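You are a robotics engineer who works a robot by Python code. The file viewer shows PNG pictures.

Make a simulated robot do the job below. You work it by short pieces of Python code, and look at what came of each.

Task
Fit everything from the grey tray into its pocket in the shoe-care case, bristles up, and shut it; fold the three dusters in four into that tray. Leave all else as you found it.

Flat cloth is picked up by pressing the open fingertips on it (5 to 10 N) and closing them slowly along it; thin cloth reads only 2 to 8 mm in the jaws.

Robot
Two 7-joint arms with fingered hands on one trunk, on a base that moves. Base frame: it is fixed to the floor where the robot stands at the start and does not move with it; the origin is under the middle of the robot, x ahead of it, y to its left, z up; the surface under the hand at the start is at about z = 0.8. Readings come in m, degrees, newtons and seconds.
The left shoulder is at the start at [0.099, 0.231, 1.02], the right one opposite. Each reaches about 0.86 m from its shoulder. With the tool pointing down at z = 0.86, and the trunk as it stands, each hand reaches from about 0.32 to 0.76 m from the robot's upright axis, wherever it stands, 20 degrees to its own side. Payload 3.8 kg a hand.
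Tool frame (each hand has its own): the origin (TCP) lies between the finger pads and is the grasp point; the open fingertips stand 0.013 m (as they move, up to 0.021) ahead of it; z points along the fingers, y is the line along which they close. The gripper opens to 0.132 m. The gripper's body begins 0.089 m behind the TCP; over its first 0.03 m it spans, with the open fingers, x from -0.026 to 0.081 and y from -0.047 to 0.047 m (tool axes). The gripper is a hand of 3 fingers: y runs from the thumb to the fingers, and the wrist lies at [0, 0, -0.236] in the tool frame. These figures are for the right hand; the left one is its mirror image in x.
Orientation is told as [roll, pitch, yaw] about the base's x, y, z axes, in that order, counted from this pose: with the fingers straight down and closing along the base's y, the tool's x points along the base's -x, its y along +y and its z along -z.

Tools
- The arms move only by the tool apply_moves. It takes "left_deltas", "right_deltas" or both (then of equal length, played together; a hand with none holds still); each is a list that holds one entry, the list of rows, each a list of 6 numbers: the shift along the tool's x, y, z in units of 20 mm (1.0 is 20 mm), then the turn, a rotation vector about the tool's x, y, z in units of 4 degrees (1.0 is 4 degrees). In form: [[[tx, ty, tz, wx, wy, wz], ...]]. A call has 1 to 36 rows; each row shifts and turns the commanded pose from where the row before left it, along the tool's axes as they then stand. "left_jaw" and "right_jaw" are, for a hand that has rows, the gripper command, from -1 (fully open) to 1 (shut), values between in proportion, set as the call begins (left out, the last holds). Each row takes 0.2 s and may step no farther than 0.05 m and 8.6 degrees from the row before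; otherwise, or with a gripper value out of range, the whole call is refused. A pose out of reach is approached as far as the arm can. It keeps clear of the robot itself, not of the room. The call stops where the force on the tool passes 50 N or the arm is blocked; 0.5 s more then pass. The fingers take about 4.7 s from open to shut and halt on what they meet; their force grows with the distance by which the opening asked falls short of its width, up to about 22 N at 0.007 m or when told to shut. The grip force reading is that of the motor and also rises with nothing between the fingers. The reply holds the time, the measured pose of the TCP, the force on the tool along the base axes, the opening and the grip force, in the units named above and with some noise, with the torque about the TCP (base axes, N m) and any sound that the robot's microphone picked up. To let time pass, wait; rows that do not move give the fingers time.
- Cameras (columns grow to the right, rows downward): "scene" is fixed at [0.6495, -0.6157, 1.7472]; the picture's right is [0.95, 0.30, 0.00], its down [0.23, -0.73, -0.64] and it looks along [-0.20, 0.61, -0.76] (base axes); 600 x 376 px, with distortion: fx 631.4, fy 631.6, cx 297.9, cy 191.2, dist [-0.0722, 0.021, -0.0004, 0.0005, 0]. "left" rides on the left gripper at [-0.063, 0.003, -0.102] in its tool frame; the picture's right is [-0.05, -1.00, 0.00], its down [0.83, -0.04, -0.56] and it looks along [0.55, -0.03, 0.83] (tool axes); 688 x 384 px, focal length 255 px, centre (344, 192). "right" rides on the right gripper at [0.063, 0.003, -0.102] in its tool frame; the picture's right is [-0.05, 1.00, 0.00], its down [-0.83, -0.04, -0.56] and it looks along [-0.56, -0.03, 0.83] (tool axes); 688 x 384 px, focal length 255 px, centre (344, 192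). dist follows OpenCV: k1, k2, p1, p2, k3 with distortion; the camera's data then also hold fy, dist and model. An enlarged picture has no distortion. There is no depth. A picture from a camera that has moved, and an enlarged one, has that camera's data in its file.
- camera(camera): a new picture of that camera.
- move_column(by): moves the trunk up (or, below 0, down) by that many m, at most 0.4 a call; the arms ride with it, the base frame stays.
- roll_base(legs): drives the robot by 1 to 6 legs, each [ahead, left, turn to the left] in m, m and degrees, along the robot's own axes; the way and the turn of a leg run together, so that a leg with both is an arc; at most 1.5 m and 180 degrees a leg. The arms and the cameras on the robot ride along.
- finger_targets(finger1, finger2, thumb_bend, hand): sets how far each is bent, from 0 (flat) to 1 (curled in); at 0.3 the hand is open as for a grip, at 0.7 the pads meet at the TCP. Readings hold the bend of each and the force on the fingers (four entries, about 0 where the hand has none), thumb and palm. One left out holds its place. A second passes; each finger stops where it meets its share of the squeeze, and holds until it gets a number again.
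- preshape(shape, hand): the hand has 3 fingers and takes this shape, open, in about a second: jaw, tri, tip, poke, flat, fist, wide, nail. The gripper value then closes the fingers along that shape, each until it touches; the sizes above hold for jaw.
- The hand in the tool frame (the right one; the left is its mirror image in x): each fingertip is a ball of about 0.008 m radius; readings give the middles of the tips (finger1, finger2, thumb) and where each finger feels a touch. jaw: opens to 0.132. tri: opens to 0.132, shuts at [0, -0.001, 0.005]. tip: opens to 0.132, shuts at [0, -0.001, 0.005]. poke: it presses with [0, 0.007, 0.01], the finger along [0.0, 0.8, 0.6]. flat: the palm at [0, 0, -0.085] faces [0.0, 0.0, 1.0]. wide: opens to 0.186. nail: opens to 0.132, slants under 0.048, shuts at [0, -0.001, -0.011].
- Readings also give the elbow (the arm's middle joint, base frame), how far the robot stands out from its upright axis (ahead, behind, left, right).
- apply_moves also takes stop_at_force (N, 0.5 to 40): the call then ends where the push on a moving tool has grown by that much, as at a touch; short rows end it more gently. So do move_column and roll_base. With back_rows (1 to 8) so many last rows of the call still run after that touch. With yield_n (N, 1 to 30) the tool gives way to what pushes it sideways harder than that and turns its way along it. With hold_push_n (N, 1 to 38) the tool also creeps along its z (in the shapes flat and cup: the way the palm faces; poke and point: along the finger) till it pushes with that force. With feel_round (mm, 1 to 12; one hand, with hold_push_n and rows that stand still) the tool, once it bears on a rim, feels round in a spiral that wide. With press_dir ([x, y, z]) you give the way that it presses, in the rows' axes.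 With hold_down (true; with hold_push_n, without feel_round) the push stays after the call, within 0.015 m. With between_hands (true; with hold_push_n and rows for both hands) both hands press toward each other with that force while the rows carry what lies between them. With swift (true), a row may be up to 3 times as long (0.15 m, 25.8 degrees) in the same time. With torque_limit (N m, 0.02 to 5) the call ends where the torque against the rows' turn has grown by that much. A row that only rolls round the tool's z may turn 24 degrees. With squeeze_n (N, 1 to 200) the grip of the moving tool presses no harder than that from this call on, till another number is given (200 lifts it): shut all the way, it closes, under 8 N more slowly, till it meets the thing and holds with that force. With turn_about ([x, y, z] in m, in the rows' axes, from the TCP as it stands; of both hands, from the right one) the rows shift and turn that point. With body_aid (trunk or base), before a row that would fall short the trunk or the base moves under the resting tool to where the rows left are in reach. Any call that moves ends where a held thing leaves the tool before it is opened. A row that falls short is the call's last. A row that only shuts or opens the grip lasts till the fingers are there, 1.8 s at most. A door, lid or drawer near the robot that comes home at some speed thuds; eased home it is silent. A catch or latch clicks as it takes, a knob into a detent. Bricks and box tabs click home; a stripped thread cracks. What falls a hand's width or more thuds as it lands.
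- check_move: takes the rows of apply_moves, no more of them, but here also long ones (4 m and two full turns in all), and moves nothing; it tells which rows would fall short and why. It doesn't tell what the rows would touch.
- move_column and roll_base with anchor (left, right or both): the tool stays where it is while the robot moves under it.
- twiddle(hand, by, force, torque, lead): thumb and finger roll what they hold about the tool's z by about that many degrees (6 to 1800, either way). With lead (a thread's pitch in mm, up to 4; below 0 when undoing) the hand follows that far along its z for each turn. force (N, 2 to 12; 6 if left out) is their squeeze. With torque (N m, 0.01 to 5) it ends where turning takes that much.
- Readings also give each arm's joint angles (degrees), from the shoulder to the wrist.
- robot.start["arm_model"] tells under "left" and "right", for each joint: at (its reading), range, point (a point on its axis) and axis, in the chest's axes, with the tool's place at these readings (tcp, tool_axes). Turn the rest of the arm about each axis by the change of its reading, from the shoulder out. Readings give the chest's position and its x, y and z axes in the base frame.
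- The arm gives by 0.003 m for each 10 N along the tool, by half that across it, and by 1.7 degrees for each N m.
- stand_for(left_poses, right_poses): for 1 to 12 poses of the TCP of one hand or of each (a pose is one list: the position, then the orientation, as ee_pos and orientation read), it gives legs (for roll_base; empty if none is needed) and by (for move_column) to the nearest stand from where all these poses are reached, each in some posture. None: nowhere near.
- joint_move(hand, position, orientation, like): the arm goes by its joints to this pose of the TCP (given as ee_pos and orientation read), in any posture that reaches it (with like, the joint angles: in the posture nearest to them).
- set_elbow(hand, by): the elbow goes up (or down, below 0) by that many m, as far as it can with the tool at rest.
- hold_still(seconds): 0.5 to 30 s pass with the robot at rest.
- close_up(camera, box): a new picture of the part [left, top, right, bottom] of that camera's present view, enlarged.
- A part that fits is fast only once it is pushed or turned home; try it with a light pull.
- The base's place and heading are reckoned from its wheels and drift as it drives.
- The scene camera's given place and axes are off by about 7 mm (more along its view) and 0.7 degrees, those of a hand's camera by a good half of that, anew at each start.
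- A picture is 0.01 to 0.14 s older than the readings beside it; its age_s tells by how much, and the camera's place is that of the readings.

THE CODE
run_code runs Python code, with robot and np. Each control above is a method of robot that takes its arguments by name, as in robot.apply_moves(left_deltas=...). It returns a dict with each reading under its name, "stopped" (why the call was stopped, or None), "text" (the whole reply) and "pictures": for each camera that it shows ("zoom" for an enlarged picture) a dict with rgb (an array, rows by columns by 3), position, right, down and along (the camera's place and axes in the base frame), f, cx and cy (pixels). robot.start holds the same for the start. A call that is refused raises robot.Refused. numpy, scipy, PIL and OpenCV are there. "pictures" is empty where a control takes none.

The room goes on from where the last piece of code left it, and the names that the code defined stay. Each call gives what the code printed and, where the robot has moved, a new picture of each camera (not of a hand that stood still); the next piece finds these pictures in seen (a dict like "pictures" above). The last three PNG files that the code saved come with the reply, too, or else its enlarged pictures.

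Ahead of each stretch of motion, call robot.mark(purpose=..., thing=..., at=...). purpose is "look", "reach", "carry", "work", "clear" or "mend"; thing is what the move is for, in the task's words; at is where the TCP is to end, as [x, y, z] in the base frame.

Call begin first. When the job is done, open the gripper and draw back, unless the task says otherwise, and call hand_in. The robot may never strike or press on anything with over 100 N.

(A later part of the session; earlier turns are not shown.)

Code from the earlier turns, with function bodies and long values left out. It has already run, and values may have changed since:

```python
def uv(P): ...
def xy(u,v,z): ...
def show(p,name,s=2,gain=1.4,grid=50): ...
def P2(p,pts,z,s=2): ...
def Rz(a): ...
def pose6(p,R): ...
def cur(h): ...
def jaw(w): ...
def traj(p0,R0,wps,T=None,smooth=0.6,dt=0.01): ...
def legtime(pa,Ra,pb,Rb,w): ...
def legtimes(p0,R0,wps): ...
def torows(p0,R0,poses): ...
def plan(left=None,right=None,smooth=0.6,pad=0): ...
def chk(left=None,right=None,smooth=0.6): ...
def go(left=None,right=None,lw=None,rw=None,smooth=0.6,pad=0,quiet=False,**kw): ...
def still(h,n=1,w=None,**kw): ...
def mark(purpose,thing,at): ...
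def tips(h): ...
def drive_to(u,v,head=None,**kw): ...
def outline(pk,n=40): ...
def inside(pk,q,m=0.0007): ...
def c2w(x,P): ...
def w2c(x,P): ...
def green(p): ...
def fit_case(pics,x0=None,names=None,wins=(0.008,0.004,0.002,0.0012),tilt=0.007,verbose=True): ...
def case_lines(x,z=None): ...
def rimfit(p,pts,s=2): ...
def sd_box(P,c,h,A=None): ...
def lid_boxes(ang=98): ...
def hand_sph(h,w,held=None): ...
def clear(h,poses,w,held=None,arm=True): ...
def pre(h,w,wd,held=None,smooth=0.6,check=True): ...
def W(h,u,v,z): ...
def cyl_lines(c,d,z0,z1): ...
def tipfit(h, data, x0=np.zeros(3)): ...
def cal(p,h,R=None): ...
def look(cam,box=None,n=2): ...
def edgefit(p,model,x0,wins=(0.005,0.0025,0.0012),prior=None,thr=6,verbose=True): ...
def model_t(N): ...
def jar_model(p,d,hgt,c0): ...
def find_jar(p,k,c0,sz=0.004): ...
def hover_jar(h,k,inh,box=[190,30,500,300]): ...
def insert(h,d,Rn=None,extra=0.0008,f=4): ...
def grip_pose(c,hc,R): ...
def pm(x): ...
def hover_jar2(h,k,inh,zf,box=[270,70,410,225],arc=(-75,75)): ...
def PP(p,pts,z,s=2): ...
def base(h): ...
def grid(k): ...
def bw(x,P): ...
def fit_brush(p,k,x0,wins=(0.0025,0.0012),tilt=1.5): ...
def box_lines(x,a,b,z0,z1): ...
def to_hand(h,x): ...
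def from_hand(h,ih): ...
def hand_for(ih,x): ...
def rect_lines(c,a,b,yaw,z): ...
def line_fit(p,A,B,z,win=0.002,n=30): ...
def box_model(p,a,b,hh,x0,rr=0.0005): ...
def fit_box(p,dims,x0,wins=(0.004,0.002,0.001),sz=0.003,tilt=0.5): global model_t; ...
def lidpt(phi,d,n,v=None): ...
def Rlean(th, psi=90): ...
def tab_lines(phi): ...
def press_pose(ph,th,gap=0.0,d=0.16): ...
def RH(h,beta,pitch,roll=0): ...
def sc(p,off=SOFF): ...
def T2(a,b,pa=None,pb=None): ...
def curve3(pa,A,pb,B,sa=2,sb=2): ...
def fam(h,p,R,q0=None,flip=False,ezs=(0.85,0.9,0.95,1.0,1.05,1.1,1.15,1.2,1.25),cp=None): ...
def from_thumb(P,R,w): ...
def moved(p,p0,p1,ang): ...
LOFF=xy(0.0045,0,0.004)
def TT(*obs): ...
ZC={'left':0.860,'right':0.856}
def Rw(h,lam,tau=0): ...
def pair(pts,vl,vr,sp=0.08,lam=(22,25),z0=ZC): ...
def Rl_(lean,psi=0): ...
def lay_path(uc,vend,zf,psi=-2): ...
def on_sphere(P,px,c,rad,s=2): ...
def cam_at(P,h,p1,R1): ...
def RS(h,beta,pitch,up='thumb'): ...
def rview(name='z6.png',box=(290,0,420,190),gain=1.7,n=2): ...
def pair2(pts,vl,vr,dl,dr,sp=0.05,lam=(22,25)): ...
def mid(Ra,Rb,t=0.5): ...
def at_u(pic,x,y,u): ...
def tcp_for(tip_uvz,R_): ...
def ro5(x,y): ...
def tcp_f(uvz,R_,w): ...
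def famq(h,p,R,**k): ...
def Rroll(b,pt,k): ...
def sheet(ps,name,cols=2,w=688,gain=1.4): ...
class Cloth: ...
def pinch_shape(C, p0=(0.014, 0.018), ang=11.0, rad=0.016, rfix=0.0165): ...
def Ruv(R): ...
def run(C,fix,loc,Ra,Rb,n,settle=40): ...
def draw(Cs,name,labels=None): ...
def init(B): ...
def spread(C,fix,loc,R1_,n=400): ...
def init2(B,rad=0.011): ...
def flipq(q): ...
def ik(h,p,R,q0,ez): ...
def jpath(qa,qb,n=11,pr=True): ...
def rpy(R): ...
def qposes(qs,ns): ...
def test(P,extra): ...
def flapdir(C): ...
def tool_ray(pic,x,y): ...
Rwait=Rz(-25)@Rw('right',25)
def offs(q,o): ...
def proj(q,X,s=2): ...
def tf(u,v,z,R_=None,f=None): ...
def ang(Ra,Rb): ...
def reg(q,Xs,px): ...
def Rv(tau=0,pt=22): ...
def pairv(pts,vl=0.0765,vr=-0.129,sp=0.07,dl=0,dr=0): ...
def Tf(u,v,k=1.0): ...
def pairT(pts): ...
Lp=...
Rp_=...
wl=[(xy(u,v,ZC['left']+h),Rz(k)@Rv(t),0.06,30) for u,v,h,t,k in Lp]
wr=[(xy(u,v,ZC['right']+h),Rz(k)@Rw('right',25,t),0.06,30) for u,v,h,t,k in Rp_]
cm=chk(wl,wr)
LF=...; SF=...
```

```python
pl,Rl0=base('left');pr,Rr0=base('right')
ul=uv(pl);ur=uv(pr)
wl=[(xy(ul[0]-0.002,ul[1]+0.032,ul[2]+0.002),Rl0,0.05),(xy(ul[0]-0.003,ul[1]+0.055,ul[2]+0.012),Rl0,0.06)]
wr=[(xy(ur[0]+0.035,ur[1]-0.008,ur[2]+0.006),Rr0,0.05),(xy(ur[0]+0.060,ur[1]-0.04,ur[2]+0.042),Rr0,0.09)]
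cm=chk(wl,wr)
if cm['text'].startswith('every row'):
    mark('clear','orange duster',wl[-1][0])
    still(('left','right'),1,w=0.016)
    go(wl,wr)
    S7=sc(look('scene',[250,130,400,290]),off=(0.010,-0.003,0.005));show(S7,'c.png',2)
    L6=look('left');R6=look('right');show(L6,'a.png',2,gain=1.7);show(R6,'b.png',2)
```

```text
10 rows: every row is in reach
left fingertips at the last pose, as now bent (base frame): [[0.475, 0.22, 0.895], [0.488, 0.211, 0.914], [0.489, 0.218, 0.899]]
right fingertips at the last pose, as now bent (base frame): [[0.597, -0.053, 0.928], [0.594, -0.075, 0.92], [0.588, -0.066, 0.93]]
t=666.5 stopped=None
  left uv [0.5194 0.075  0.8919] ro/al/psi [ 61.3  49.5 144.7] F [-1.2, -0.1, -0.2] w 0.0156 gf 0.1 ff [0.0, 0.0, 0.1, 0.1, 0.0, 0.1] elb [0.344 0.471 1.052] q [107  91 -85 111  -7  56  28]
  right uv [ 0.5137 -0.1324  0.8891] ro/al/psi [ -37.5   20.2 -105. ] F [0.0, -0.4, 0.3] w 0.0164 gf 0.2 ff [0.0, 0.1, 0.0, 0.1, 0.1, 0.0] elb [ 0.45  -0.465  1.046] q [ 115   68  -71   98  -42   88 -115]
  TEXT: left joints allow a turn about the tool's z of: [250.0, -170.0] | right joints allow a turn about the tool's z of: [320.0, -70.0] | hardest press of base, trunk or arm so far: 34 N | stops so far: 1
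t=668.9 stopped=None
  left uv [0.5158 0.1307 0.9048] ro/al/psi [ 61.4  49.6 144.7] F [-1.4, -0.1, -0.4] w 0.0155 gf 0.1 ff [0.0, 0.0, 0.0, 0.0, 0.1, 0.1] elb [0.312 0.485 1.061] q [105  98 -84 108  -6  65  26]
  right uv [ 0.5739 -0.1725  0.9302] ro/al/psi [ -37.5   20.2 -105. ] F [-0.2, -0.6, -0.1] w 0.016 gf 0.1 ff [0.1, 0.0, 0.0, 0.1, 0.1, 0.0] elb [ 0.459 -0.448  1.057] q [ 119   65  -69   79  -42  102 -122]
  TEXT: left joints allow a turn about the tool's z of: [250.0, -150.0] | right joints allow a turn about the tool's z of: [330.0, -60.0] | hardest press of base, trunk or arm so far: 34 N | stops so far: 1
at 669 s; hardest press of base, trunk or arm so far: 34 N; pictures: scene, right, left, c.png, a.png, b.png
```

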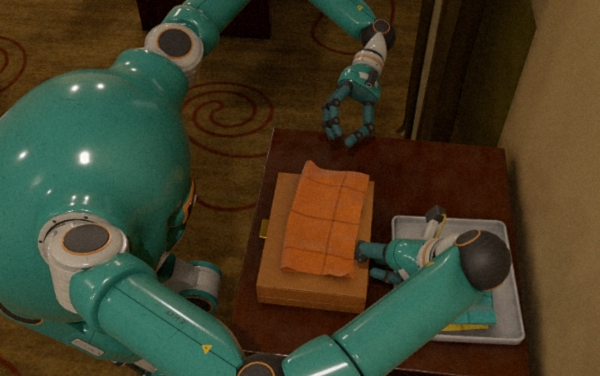

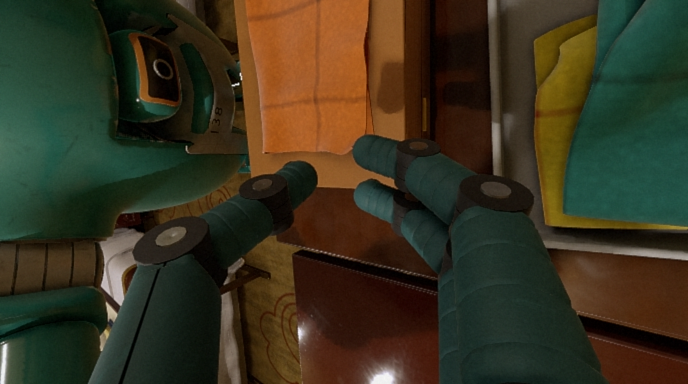

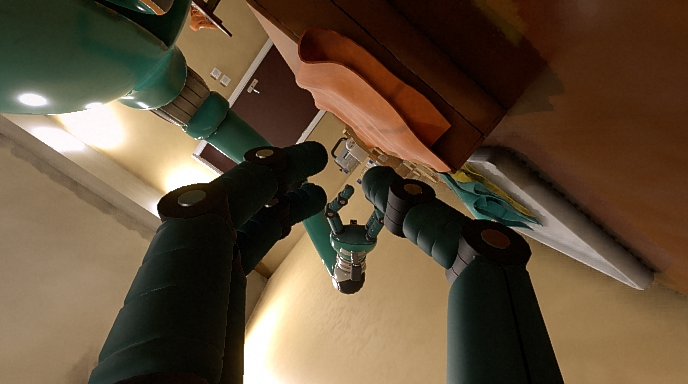

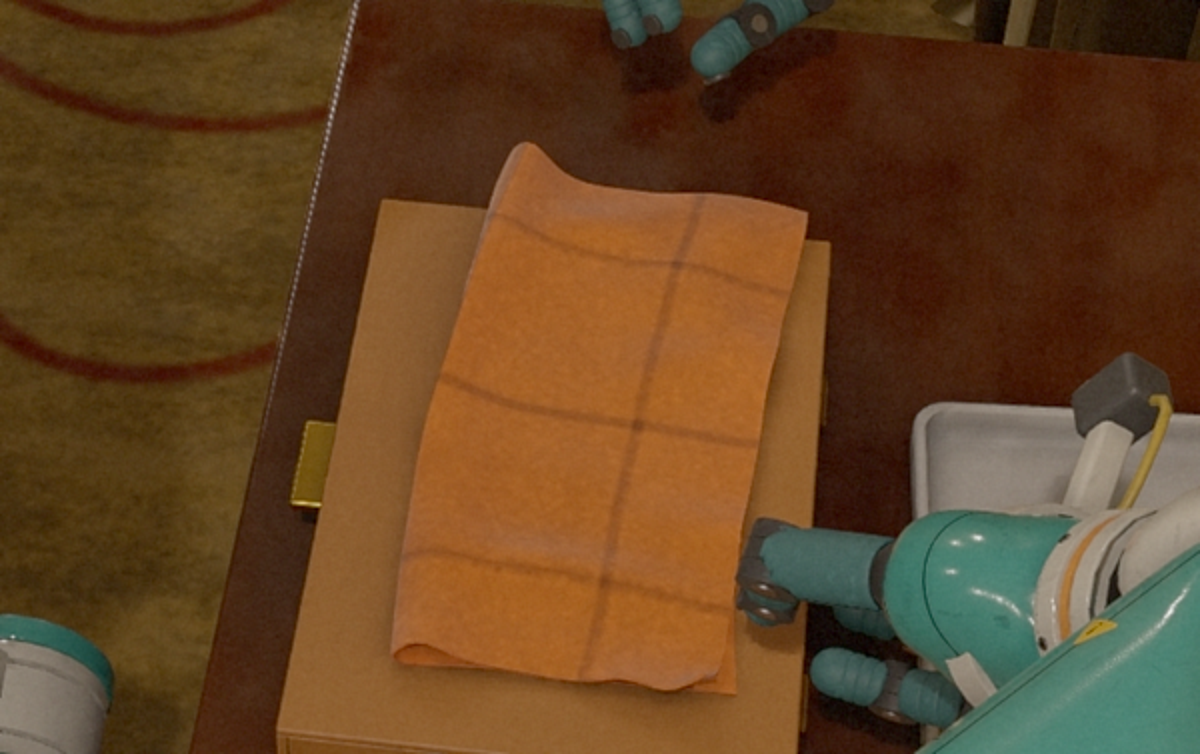

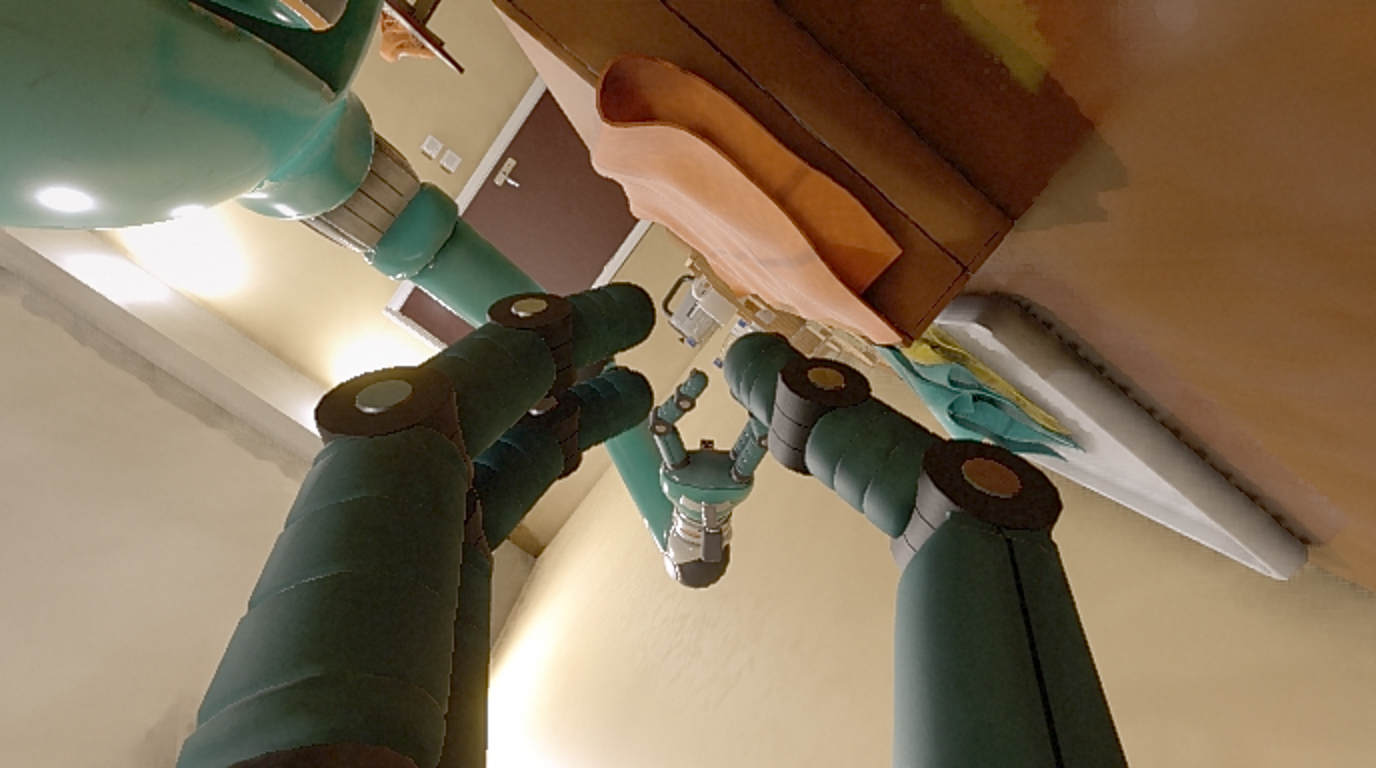

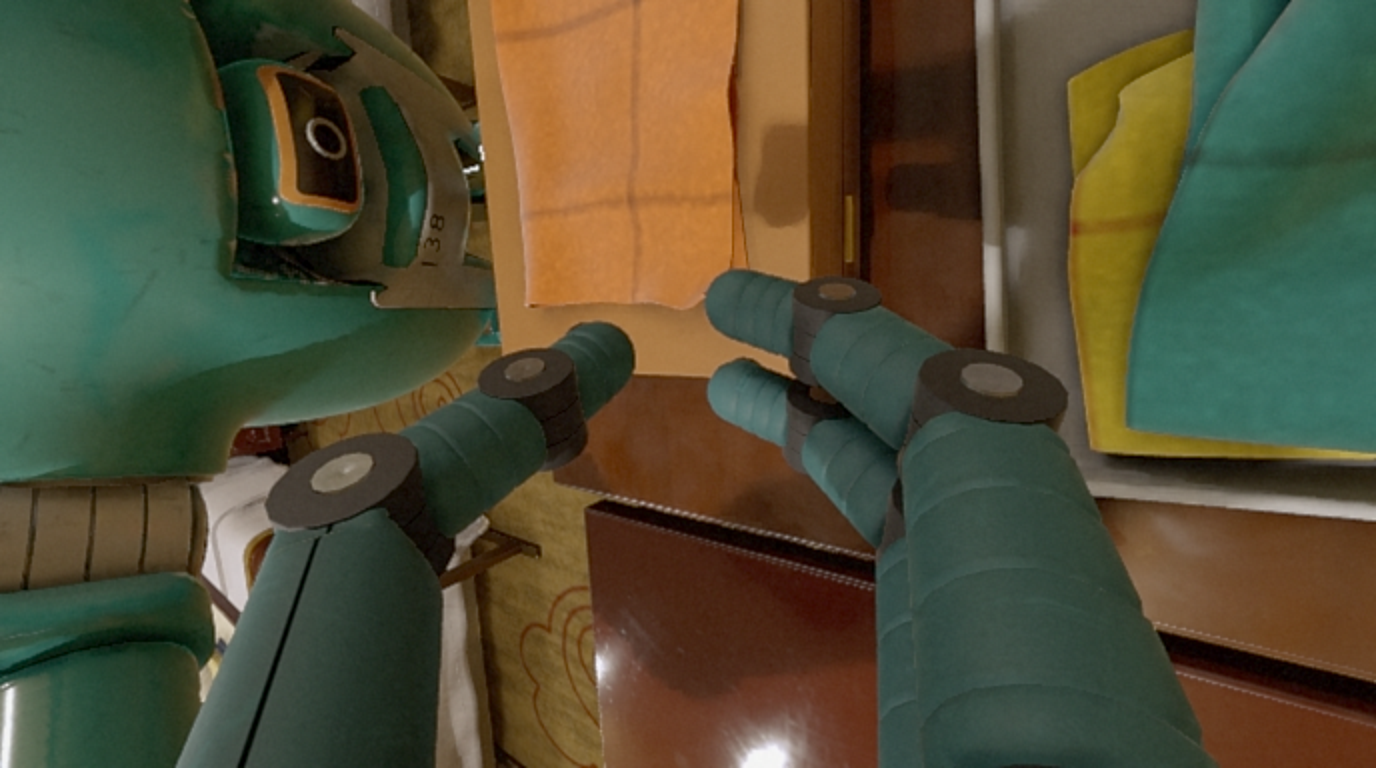

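```python
p,R=cur('left')
print('top far corner',TT((L6,908,343),(S7,808,213)))
print('top stripe at edge',TT((L6,812,256),(S7,701,194)))
print('fold end top',TT((L6,603,120),(S7,524,143)))
print('low corner',TT((L6,902,251),(LF,962,285)),'low stripe',TT((L6,810,168),(LF,820,146)))
print('fold',P2(S7,[(488,212),(440,377),(402,557),(392,650)],0.868).round(4).tolist())
print('far top',P2(S7,[(788,295),(757,442),(731,608),(716,678)],0.865).round(4).tolist())
print('far low',P2(S7,[(736,694)],0.862).round(4).tolist())
print('cross',P2(S7,[(679,264),(637,424),(603,583),(582,680)],0.865).round(4).tolist())
```

```text
top far corner (array([0.5724, 0.0789, 0.8582]), [0.0016, 0.0016], array([ 0.0138, -0.0729,  0.0506]))
top stripe at edge (array([0.5284, 0.0836, 0.8575]), [0.0011, 0.0011], array([-0.0117, -0.0371,  0.0557]))
fold end top (array([0.4559, 0.092 , 0.8674]), [0.0022, 0.0022], array([-0.0456,  0.0281,  0.0601]))
low corner (array([0.5508, 0.084 , 0.8403]), [0.0009, 0.0009], array([-0.013 , -0.0653,  0.056 ])) low stripe (array([0.5111, 0.0854, 0.8392]), [0.0012, 0.0012], array([-0.0355, -0.0332,  0.0634]))
fold [[0.444, 0.0534, 0.868], [0.4363, -0.0322, 0.868], [0.4338, -0.1164, 0.868], [0.436, -0.1564, 0.868]]
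far top [[0.5653, 0.0279, 0.865], [0.558, -0.0455, 0.865], [0.5537, -0.1213, 0.865], [0.5506, -0.1515, 0.865]]
far low [[0.5581, -0.1553, 0.862]]
cross [[0.5218, 0.0384, 0.865], [0.5126, -0.0428, 0.865], [0.5071, -0.1164, 0.865], [0.5038, -0.1583, 0.865]]
at 669 s; hardest press of base, trunk or arm so far: 34 N; pictures: none, as the robot has not moved
```

```python
Rp=Rl_(50,-2)
pl,Rl0=base('left');pr,Rr0=base('right')
print(ang(Rl0,Rp))
wl=[(xy(0.512,0.14,0.905),mid(Rl0,Rp,0.45),0.10,36),(xy(0.508,0.125,0.882),mid(Rl0,Rp,0.88),0.08,36),(xy(0.506,0.101,0.859),Rp,0.05,30)]
wr=[(xy(0.545,-0.29,0.995),mid(Rr0,Rwait,0.55),0.14,35),(xy(0.51,-0.41,1.025),mid(Rr0,Rwait,0.92),0.14,35),(xy(0.50,-0.45,1.03),Rwait,0.10,35)]
cm=chk(wl,wr)
if cm['text'].startswith('every row'):
    mark('reach','orange duster (end of the strip)',wl[-1][0])
    go(wl,wr,lw=0.062,rw=0.09)
    L7=look('left');RO7=look('right');show(L7,'a.png',2,gain=1.6);show(RO7,'b.png',2)
    S8=sc(look('scene',[270,130,400,230]),off=(0.010,-0.003,0.005));show(S8,'c.png',2)
    print([np.round(uv(t),4) for t in tips('left')])
```

```text
122.81799536413672
22 rows: every row is in reach
left fingertips at the last pose, as now bent (base frame): [[0.491, 0.198, 0.842], [0.467, 0.195, 0.843], [0.482, 0.177, 0.869]]
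right fingertips at the last pose, as now bent (base frame): [[0.592, -0.344, 1.03], [0.586, -0.365, 1.02], [0.557, -0.347, 1.026]]
t=673.8 stopped=None
  left uv [0.5064 0.1009 0.8588] ro/al/psi [-49.9  -0.1  -1.9] F [-1.4, 0.2, -0.3] w 0.0612 gf 0.1 ff [0.0, 0.0, 0.0, 0.1, 0.0, 0.1] elb [0.303 0.487 1.068] q [104  99 -75 125 -39  46 -64]
  right uv [ 0.5001 -0.4502  1.0292] ro/al/psi [  -0.3   25.  -115. ] F [0.3, -0.2, 0.3] w 0.0852 gf 0.0 ff [0.1, 0.1, 0.0, 0.1, 0.0, 0.0] elb [ 0.198 -0.587  1.105] q [ 124  119  -64  100  -50   98 -133]
  TEXT: left joints allow a turn about the tool's z of: [110.0, -240.0] | right joints allow a turn about the tool's z of: [310.0, -40.0] | hardest press of base, trunk or arm so far: 34 N | stops so far: 1
[array([0.5192, 0.121 , 0.8248]), array([0.495 , 0.1227, 0.8258]), array([0.5049, 0.0729, 0.8859])]
at 674 s; hardest press of base, trunk or arm so far: 34 N; pictures: scene, right, left, a.png, b.png, c.png
```

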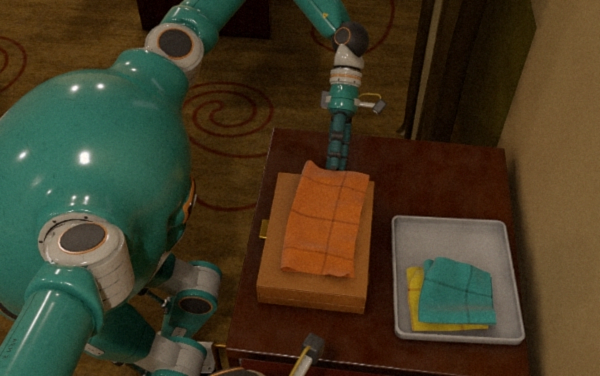

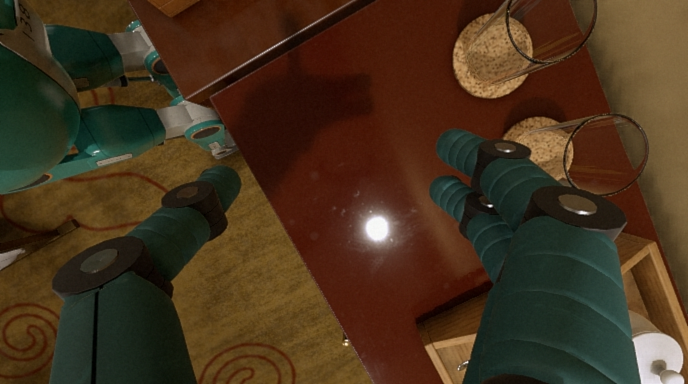

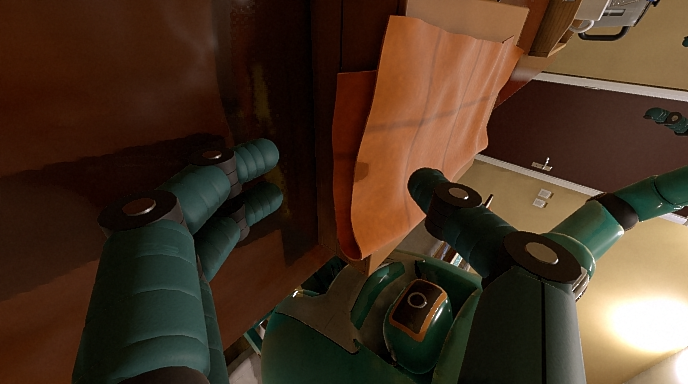

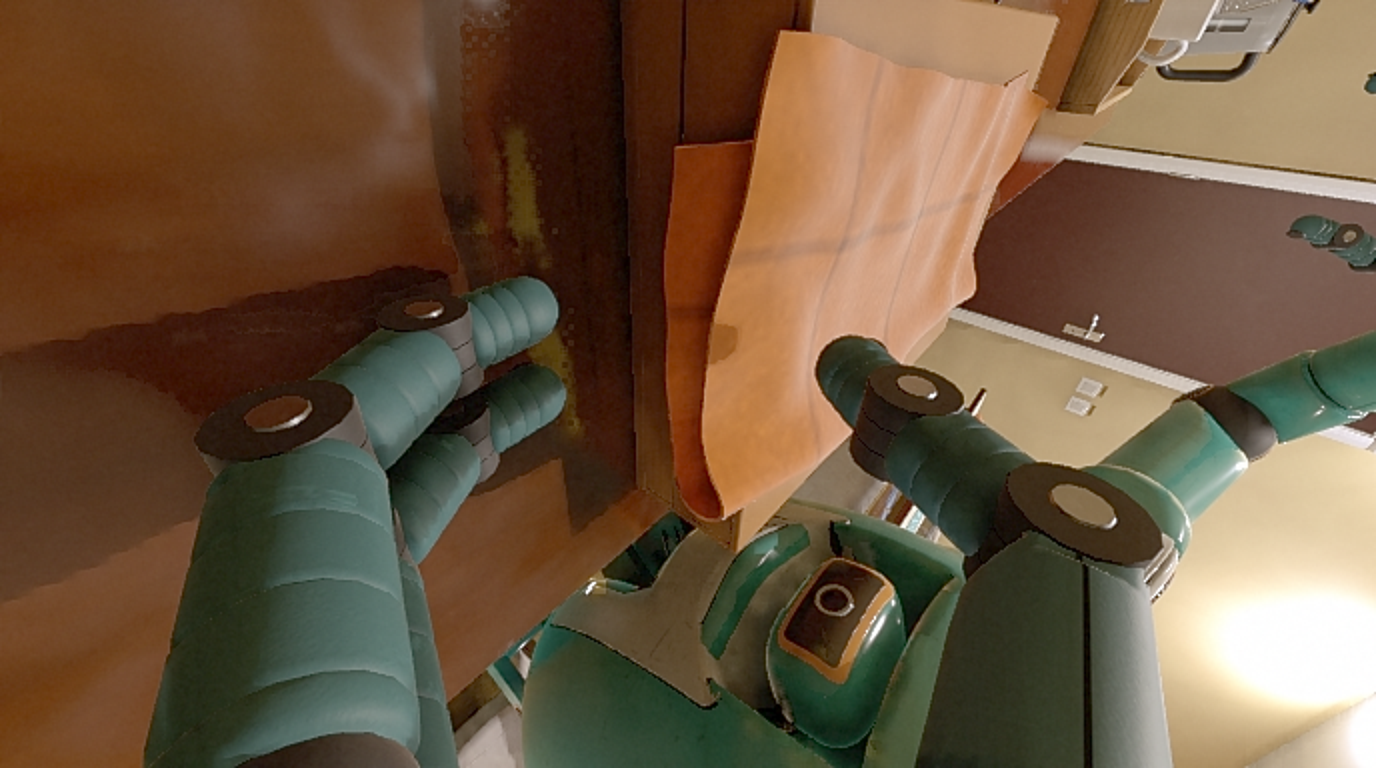

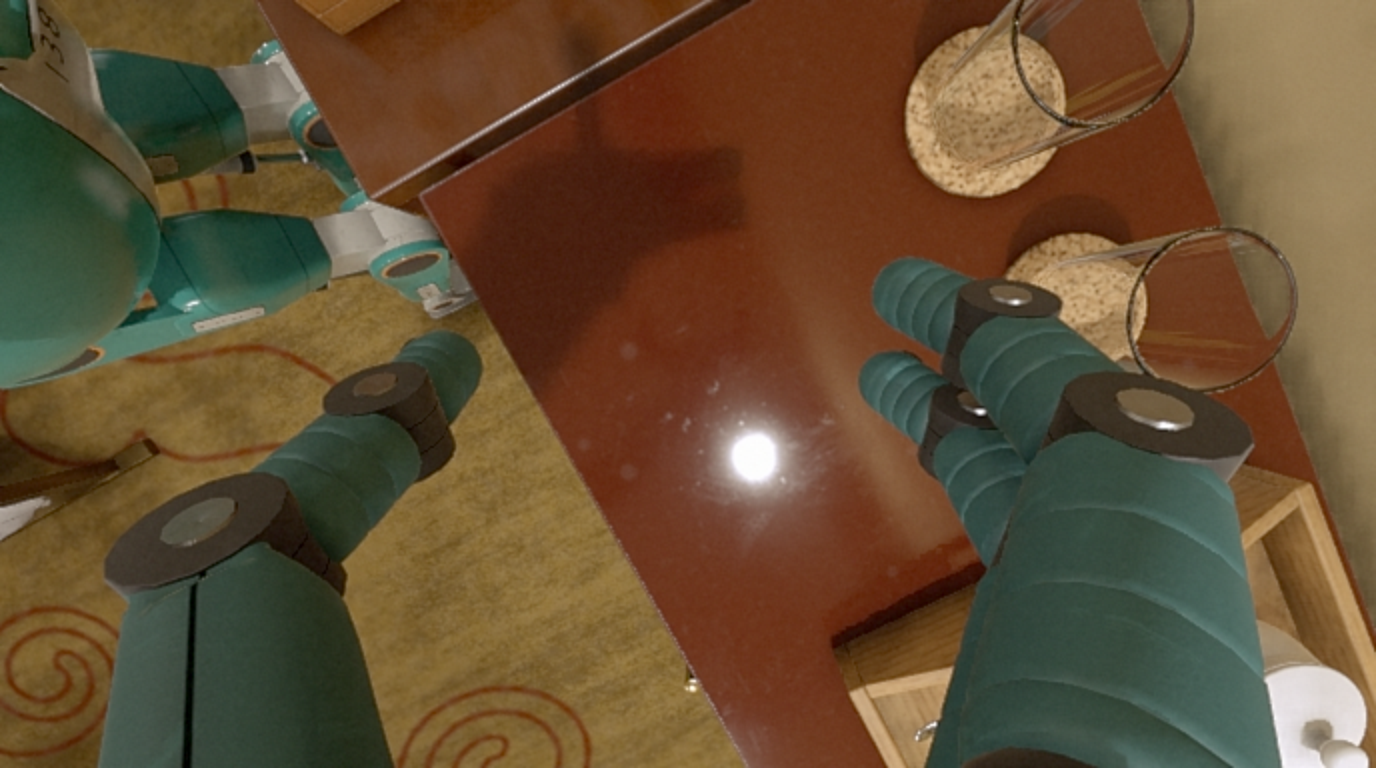

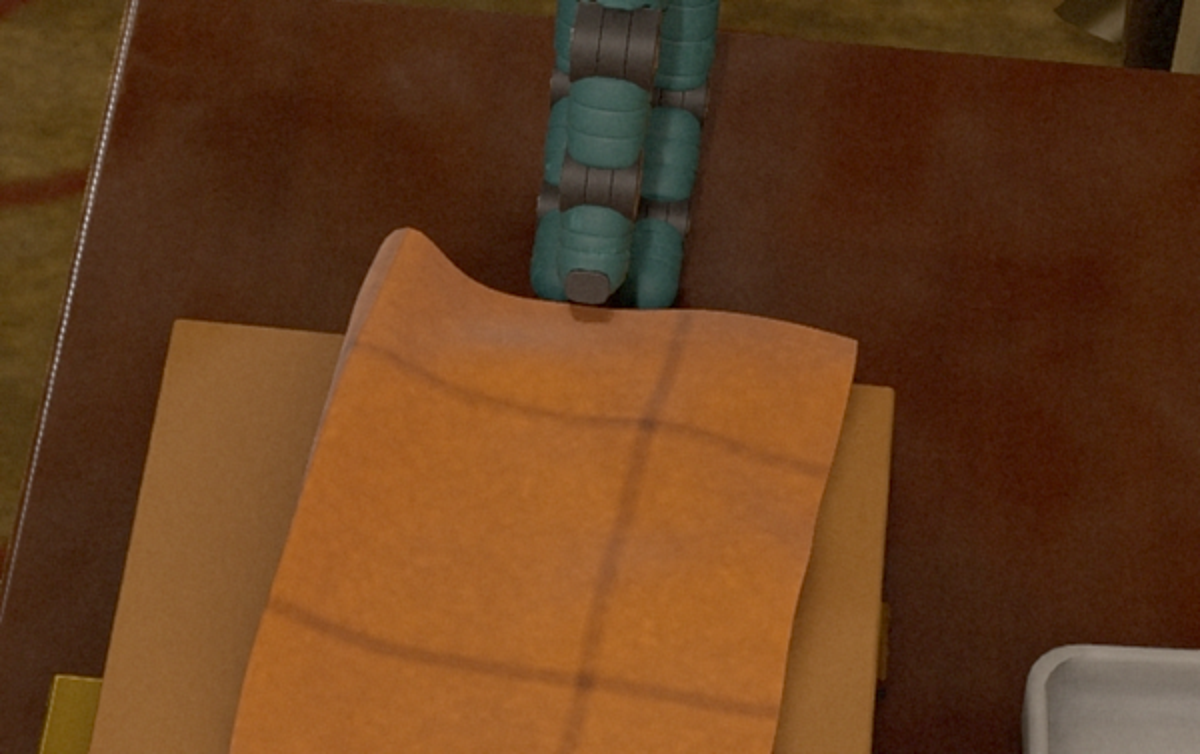

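```python
p,R=cur('left')
a=TT((L7,667,312),(L6,810,168));print('low stripe',a)
print('low corner',TT((L7,674,146),(L6,902,251)))
print('top stripe',TT((L7,733,259),(S8,686,310)))
print('top corner',TT((L7,778,31),(S8,857,341)))
if 0.835<a[0][2]<0.845 and 0.08<a[0][1]<0.09:
    wl=[(xy(0.5055,0.086,0.855),Rp,0.05),(xy(0.504,0.0555,0.855),Rp,0.04),(xy(0.504,0.0585,0.869),Rp,0.03),(xy(0.504,0.0615,0.884),Rp,0.03),(xy(0.504,0.0565,0.888),Rp,0.02)]
    cm=chk(wl)
    if cm['text'].startswith('every row'):
        mark('reach','orange duster (end of the strip)',wl[-1][0])
        go(wl,smooth=0.3)
        L8=look('left');show(L8,'a.png',2)
        S9=sc(look('scene',[270,130,400,230]),off=(0.010,-0.003,0.005));show(S9,'c.png',2)
        print([np.round(uv(t),4) for t in tips('left')])
```

```text
low stripe (array([0.512 , 0.0866, 0.8396]), [0.0003, 0.0003], array([-0.006 ,  0.0056,  0.0232]))
low corner (array([0.5511, 0.0834, 0.8391]), [0.0002, 0.0002], array([-0.0452,  0.0048,  0.025 ]))
top stripe (array([0.5285, 0.0833, 0.8571]), [0.0014, 0.0014], array([-0.0227, -0.0096,  0.0141]))
top corner (array([0.5718, 0.0775, 0.8588]), [0.0011, 0.0011], array([-0.0661, -0.0136,  0.0164]))
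15 rows: every row is in reach
left fingertips at the last pose, as now bent (base frame): [[0.495, 0.168, 0.854], [0.471, 0.166, 0.855], [0.49, 0.118, 0.916]]
t=676.9 stopped=None
  left uv [0.5044 0.0569 0.8878] ro/al/psi [-49.9  -0.1  -1.8] F [-1.3, 0.2, -0.4] w 0.0612 gf 0.1 ff [0.1, 0.0, 0.0, 0.1, 0.1, 0.0] elb [0.33  0.475 1.068] q [109  94 -72 127 -45  45 -51]
  TEXT: left joints allow a turn about the tool's z of: [130.0, -250.0] | hardest press of base, trunk or arm so far: 34 N | stops so far: 1
[array([0.5171, 0.077 , 0.8538]), array([0.4929, 0.0786, 0.8548]), array([0.5028, 0.0289, 0.9149])]
at 677 s; hardest press of base, trunk or arm so far: 34 N; pictures: scene, left, a.png, c.png
```

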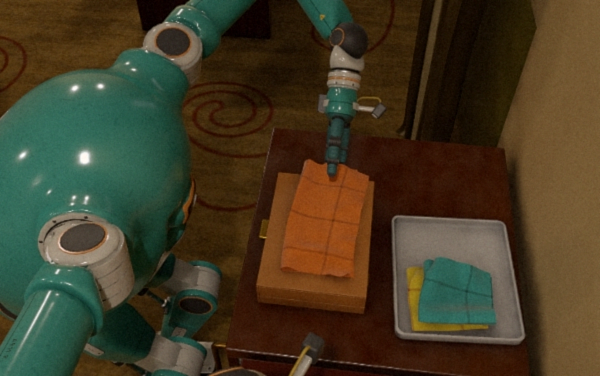

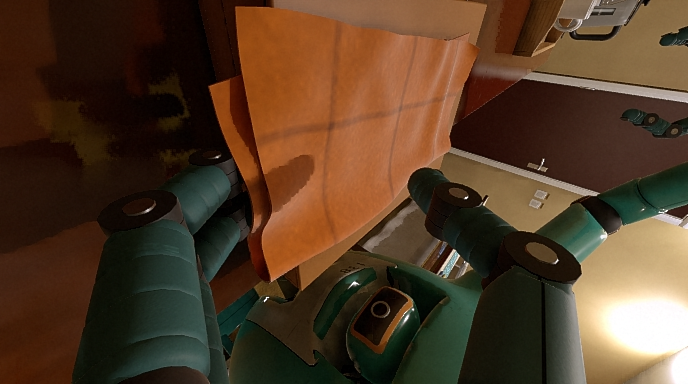

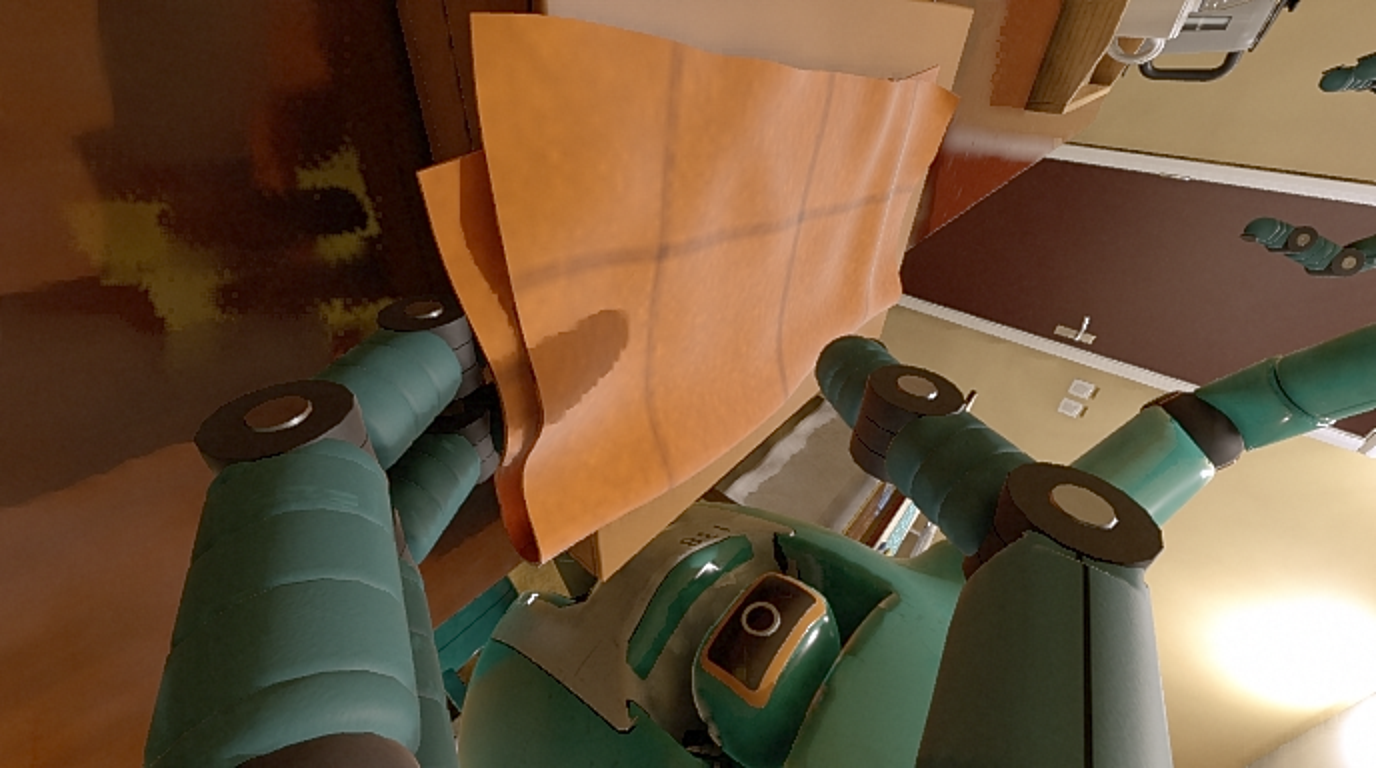

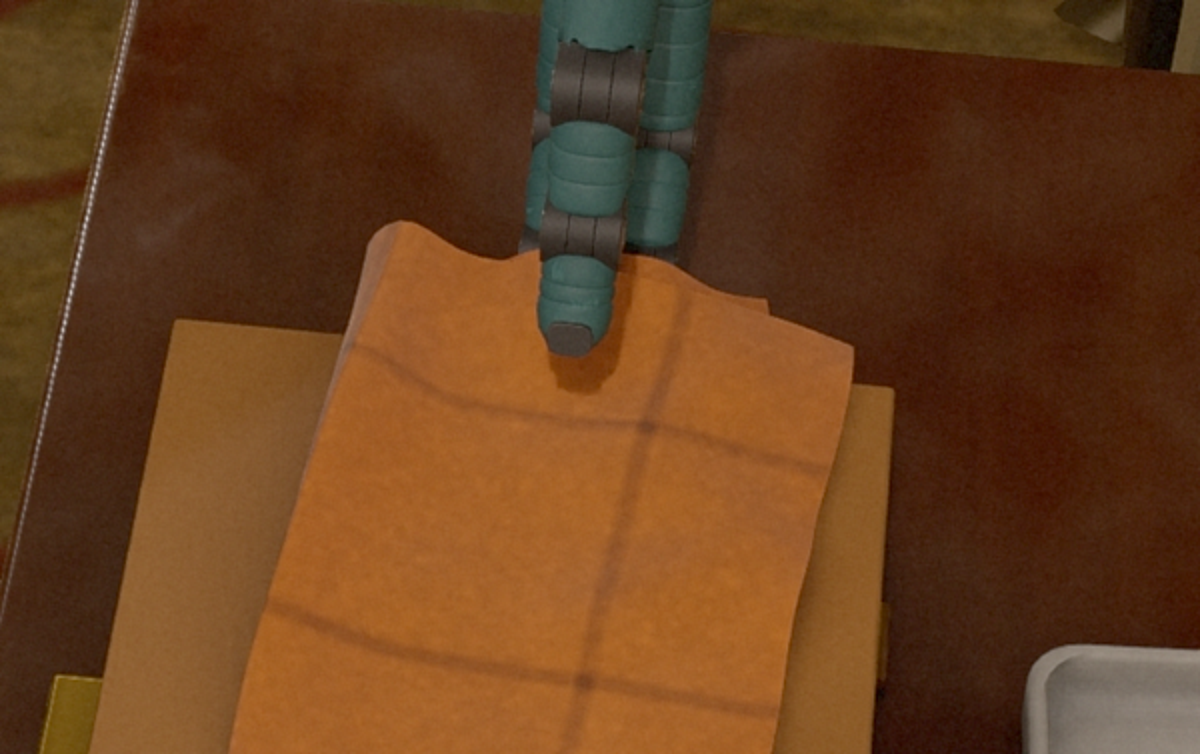

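```python
wl=[(xy(0.504,0.072,0.879),Rp,0.0085)]
mark('work','orange duster (pinch the end)',wl[-1][0])
go(wl,lw=0.0,smooth=0.2,pad=3,squeeze_n=9)
L8=look('left');show(L8,'a.png',2,gain=1.7)
S9=sc(look('scene',[270,130,400,290]),off=(0.010,-0.003,0.005));show(S9,'c.png',2)
print([np.round(uv(t),4) for t in tips('left')])
```

```text
t=684.8 stopped=None
  left uv [0.5036 0.0712 0.8787] ro/al/psi [-49.9  -0.1  -1.8] F [-1.3, 0.2, -0.1] w 0.0064 gf 8.9 ff [0.1, 0.0, 0.0, 0.1, 0.1, 0.0] elb [0.319 0.48  1.067] q [106  96 -72 127 -43  45 -55]
  TEXT: left joints allow a turn about the tool's z of: [120.0, -240.0] | hardest press of base, trunk or arm so far: 34 N | stops so far: 1
[array([0.5159, 0.0807, 0.8599]), array([0.4919, 0.0802, 0.8601]), array([0.5035, 0.0736, 0.875 ])]
at 685 s; hardest press of base, trunk or arm so far: 34 N; pictures: scene, left, a.png, c.png
```

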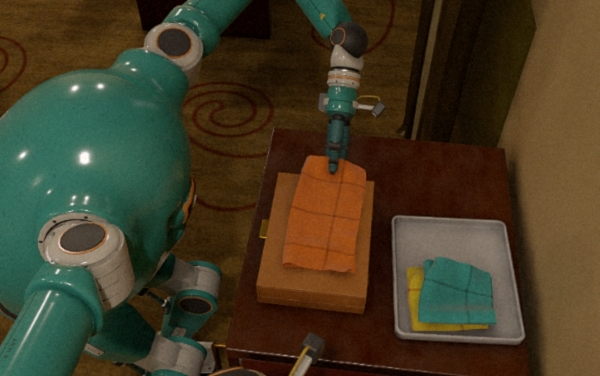

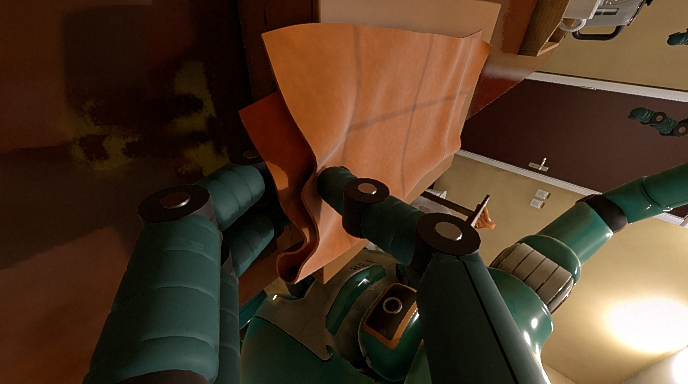

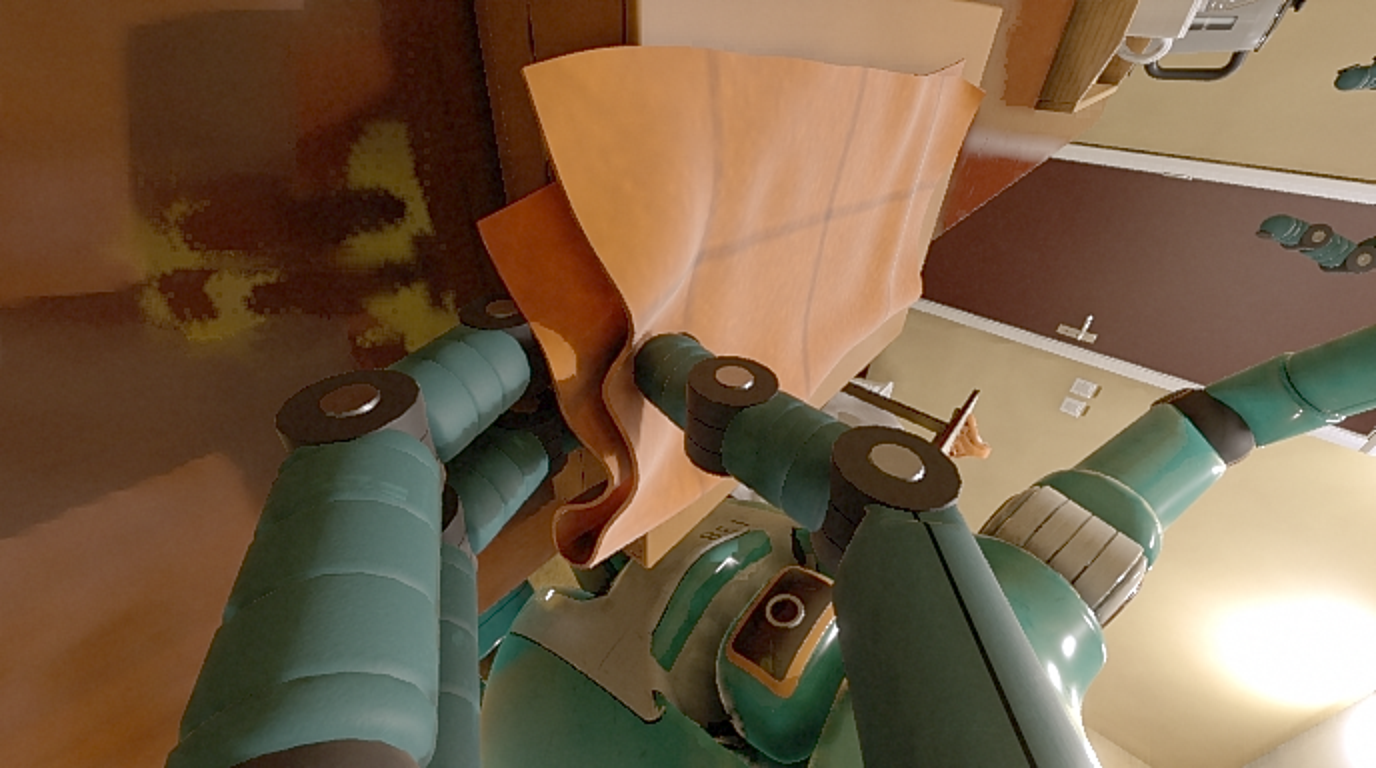

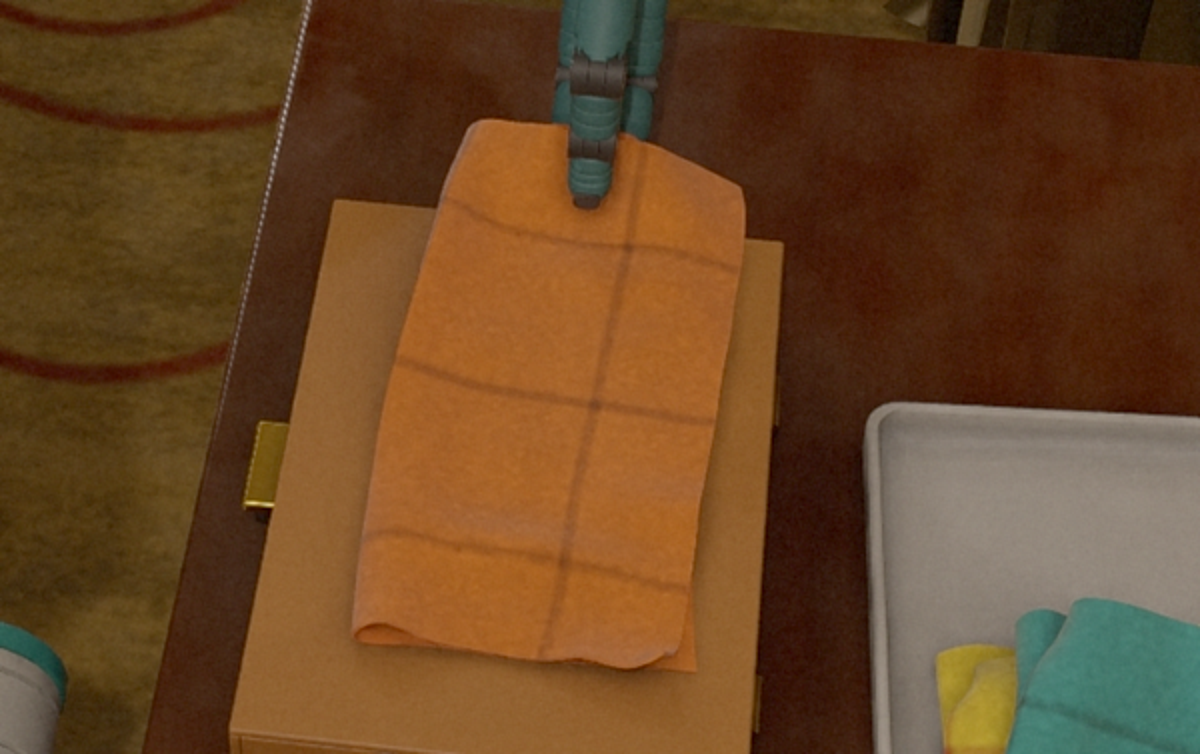

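```python
Rq=Rl_(40,0)
wl=[(xy(0.5035,0.073,0.888),Rp,0.04),(xy(0.501,0.048,0.952),mid(Rp,Rq,0.3),0.08),(xy(0.497,-0.02,1.052),mid(Rp,Rq,0.7),0.10),(xy(0.522,-0.05,1.122),Rq,0.10),(xy(0.64,0.02,1.12),Rq,0.11),(xy(0.715,0.06,1.09),Rq,0.08),(xy(0.735,0.07,1.078),Rq,0.035)]
cm=chk(wl)
if cm['text'].startswith('every row'):
    mark('carry','orange duster',wl[-1][0])
    go(wl,pad=3)
    L9=look('left',[150,0,420,200],2);show(L9,'a.png',2,gain=1.7)
    S9=sc(look('scene',[390,60,560,290],2),off=(0.010,-0.003,0.005));show(S9,'c.png',2,gain=1.5)
```

```text
35 rows: every row is in reach
left fingertips at the last pose, as now bent (base frame): [[0.72, 0.218, 1.061], [0.697, 0.212, 1.061], [0.71, 0.205, 1.075]]
t=693.1 stopped=None
  left uv [0.7354 0.0704 1.0778] ro/al/psi [-40.    0.1   0. ] F [-1.3, 0.3, -0.6] w 0.0061 gf 9.2 ff [0.0, 0.0, 0.1, 0.1, 0.1, 0.0] elb [0.472 0.284 1.132] q [137  52 -70  40 -51  98 -59]
  TEXT: left joints allow a turn about the tool's z of: [110.0, -240.0] | hardest press of base, trunk or arm so far: 34 N | stops so far: 1
at 693 s; hardest press of base, trunk or arm so far: 34 N; pictures: scene, left, a.png, c.png
```

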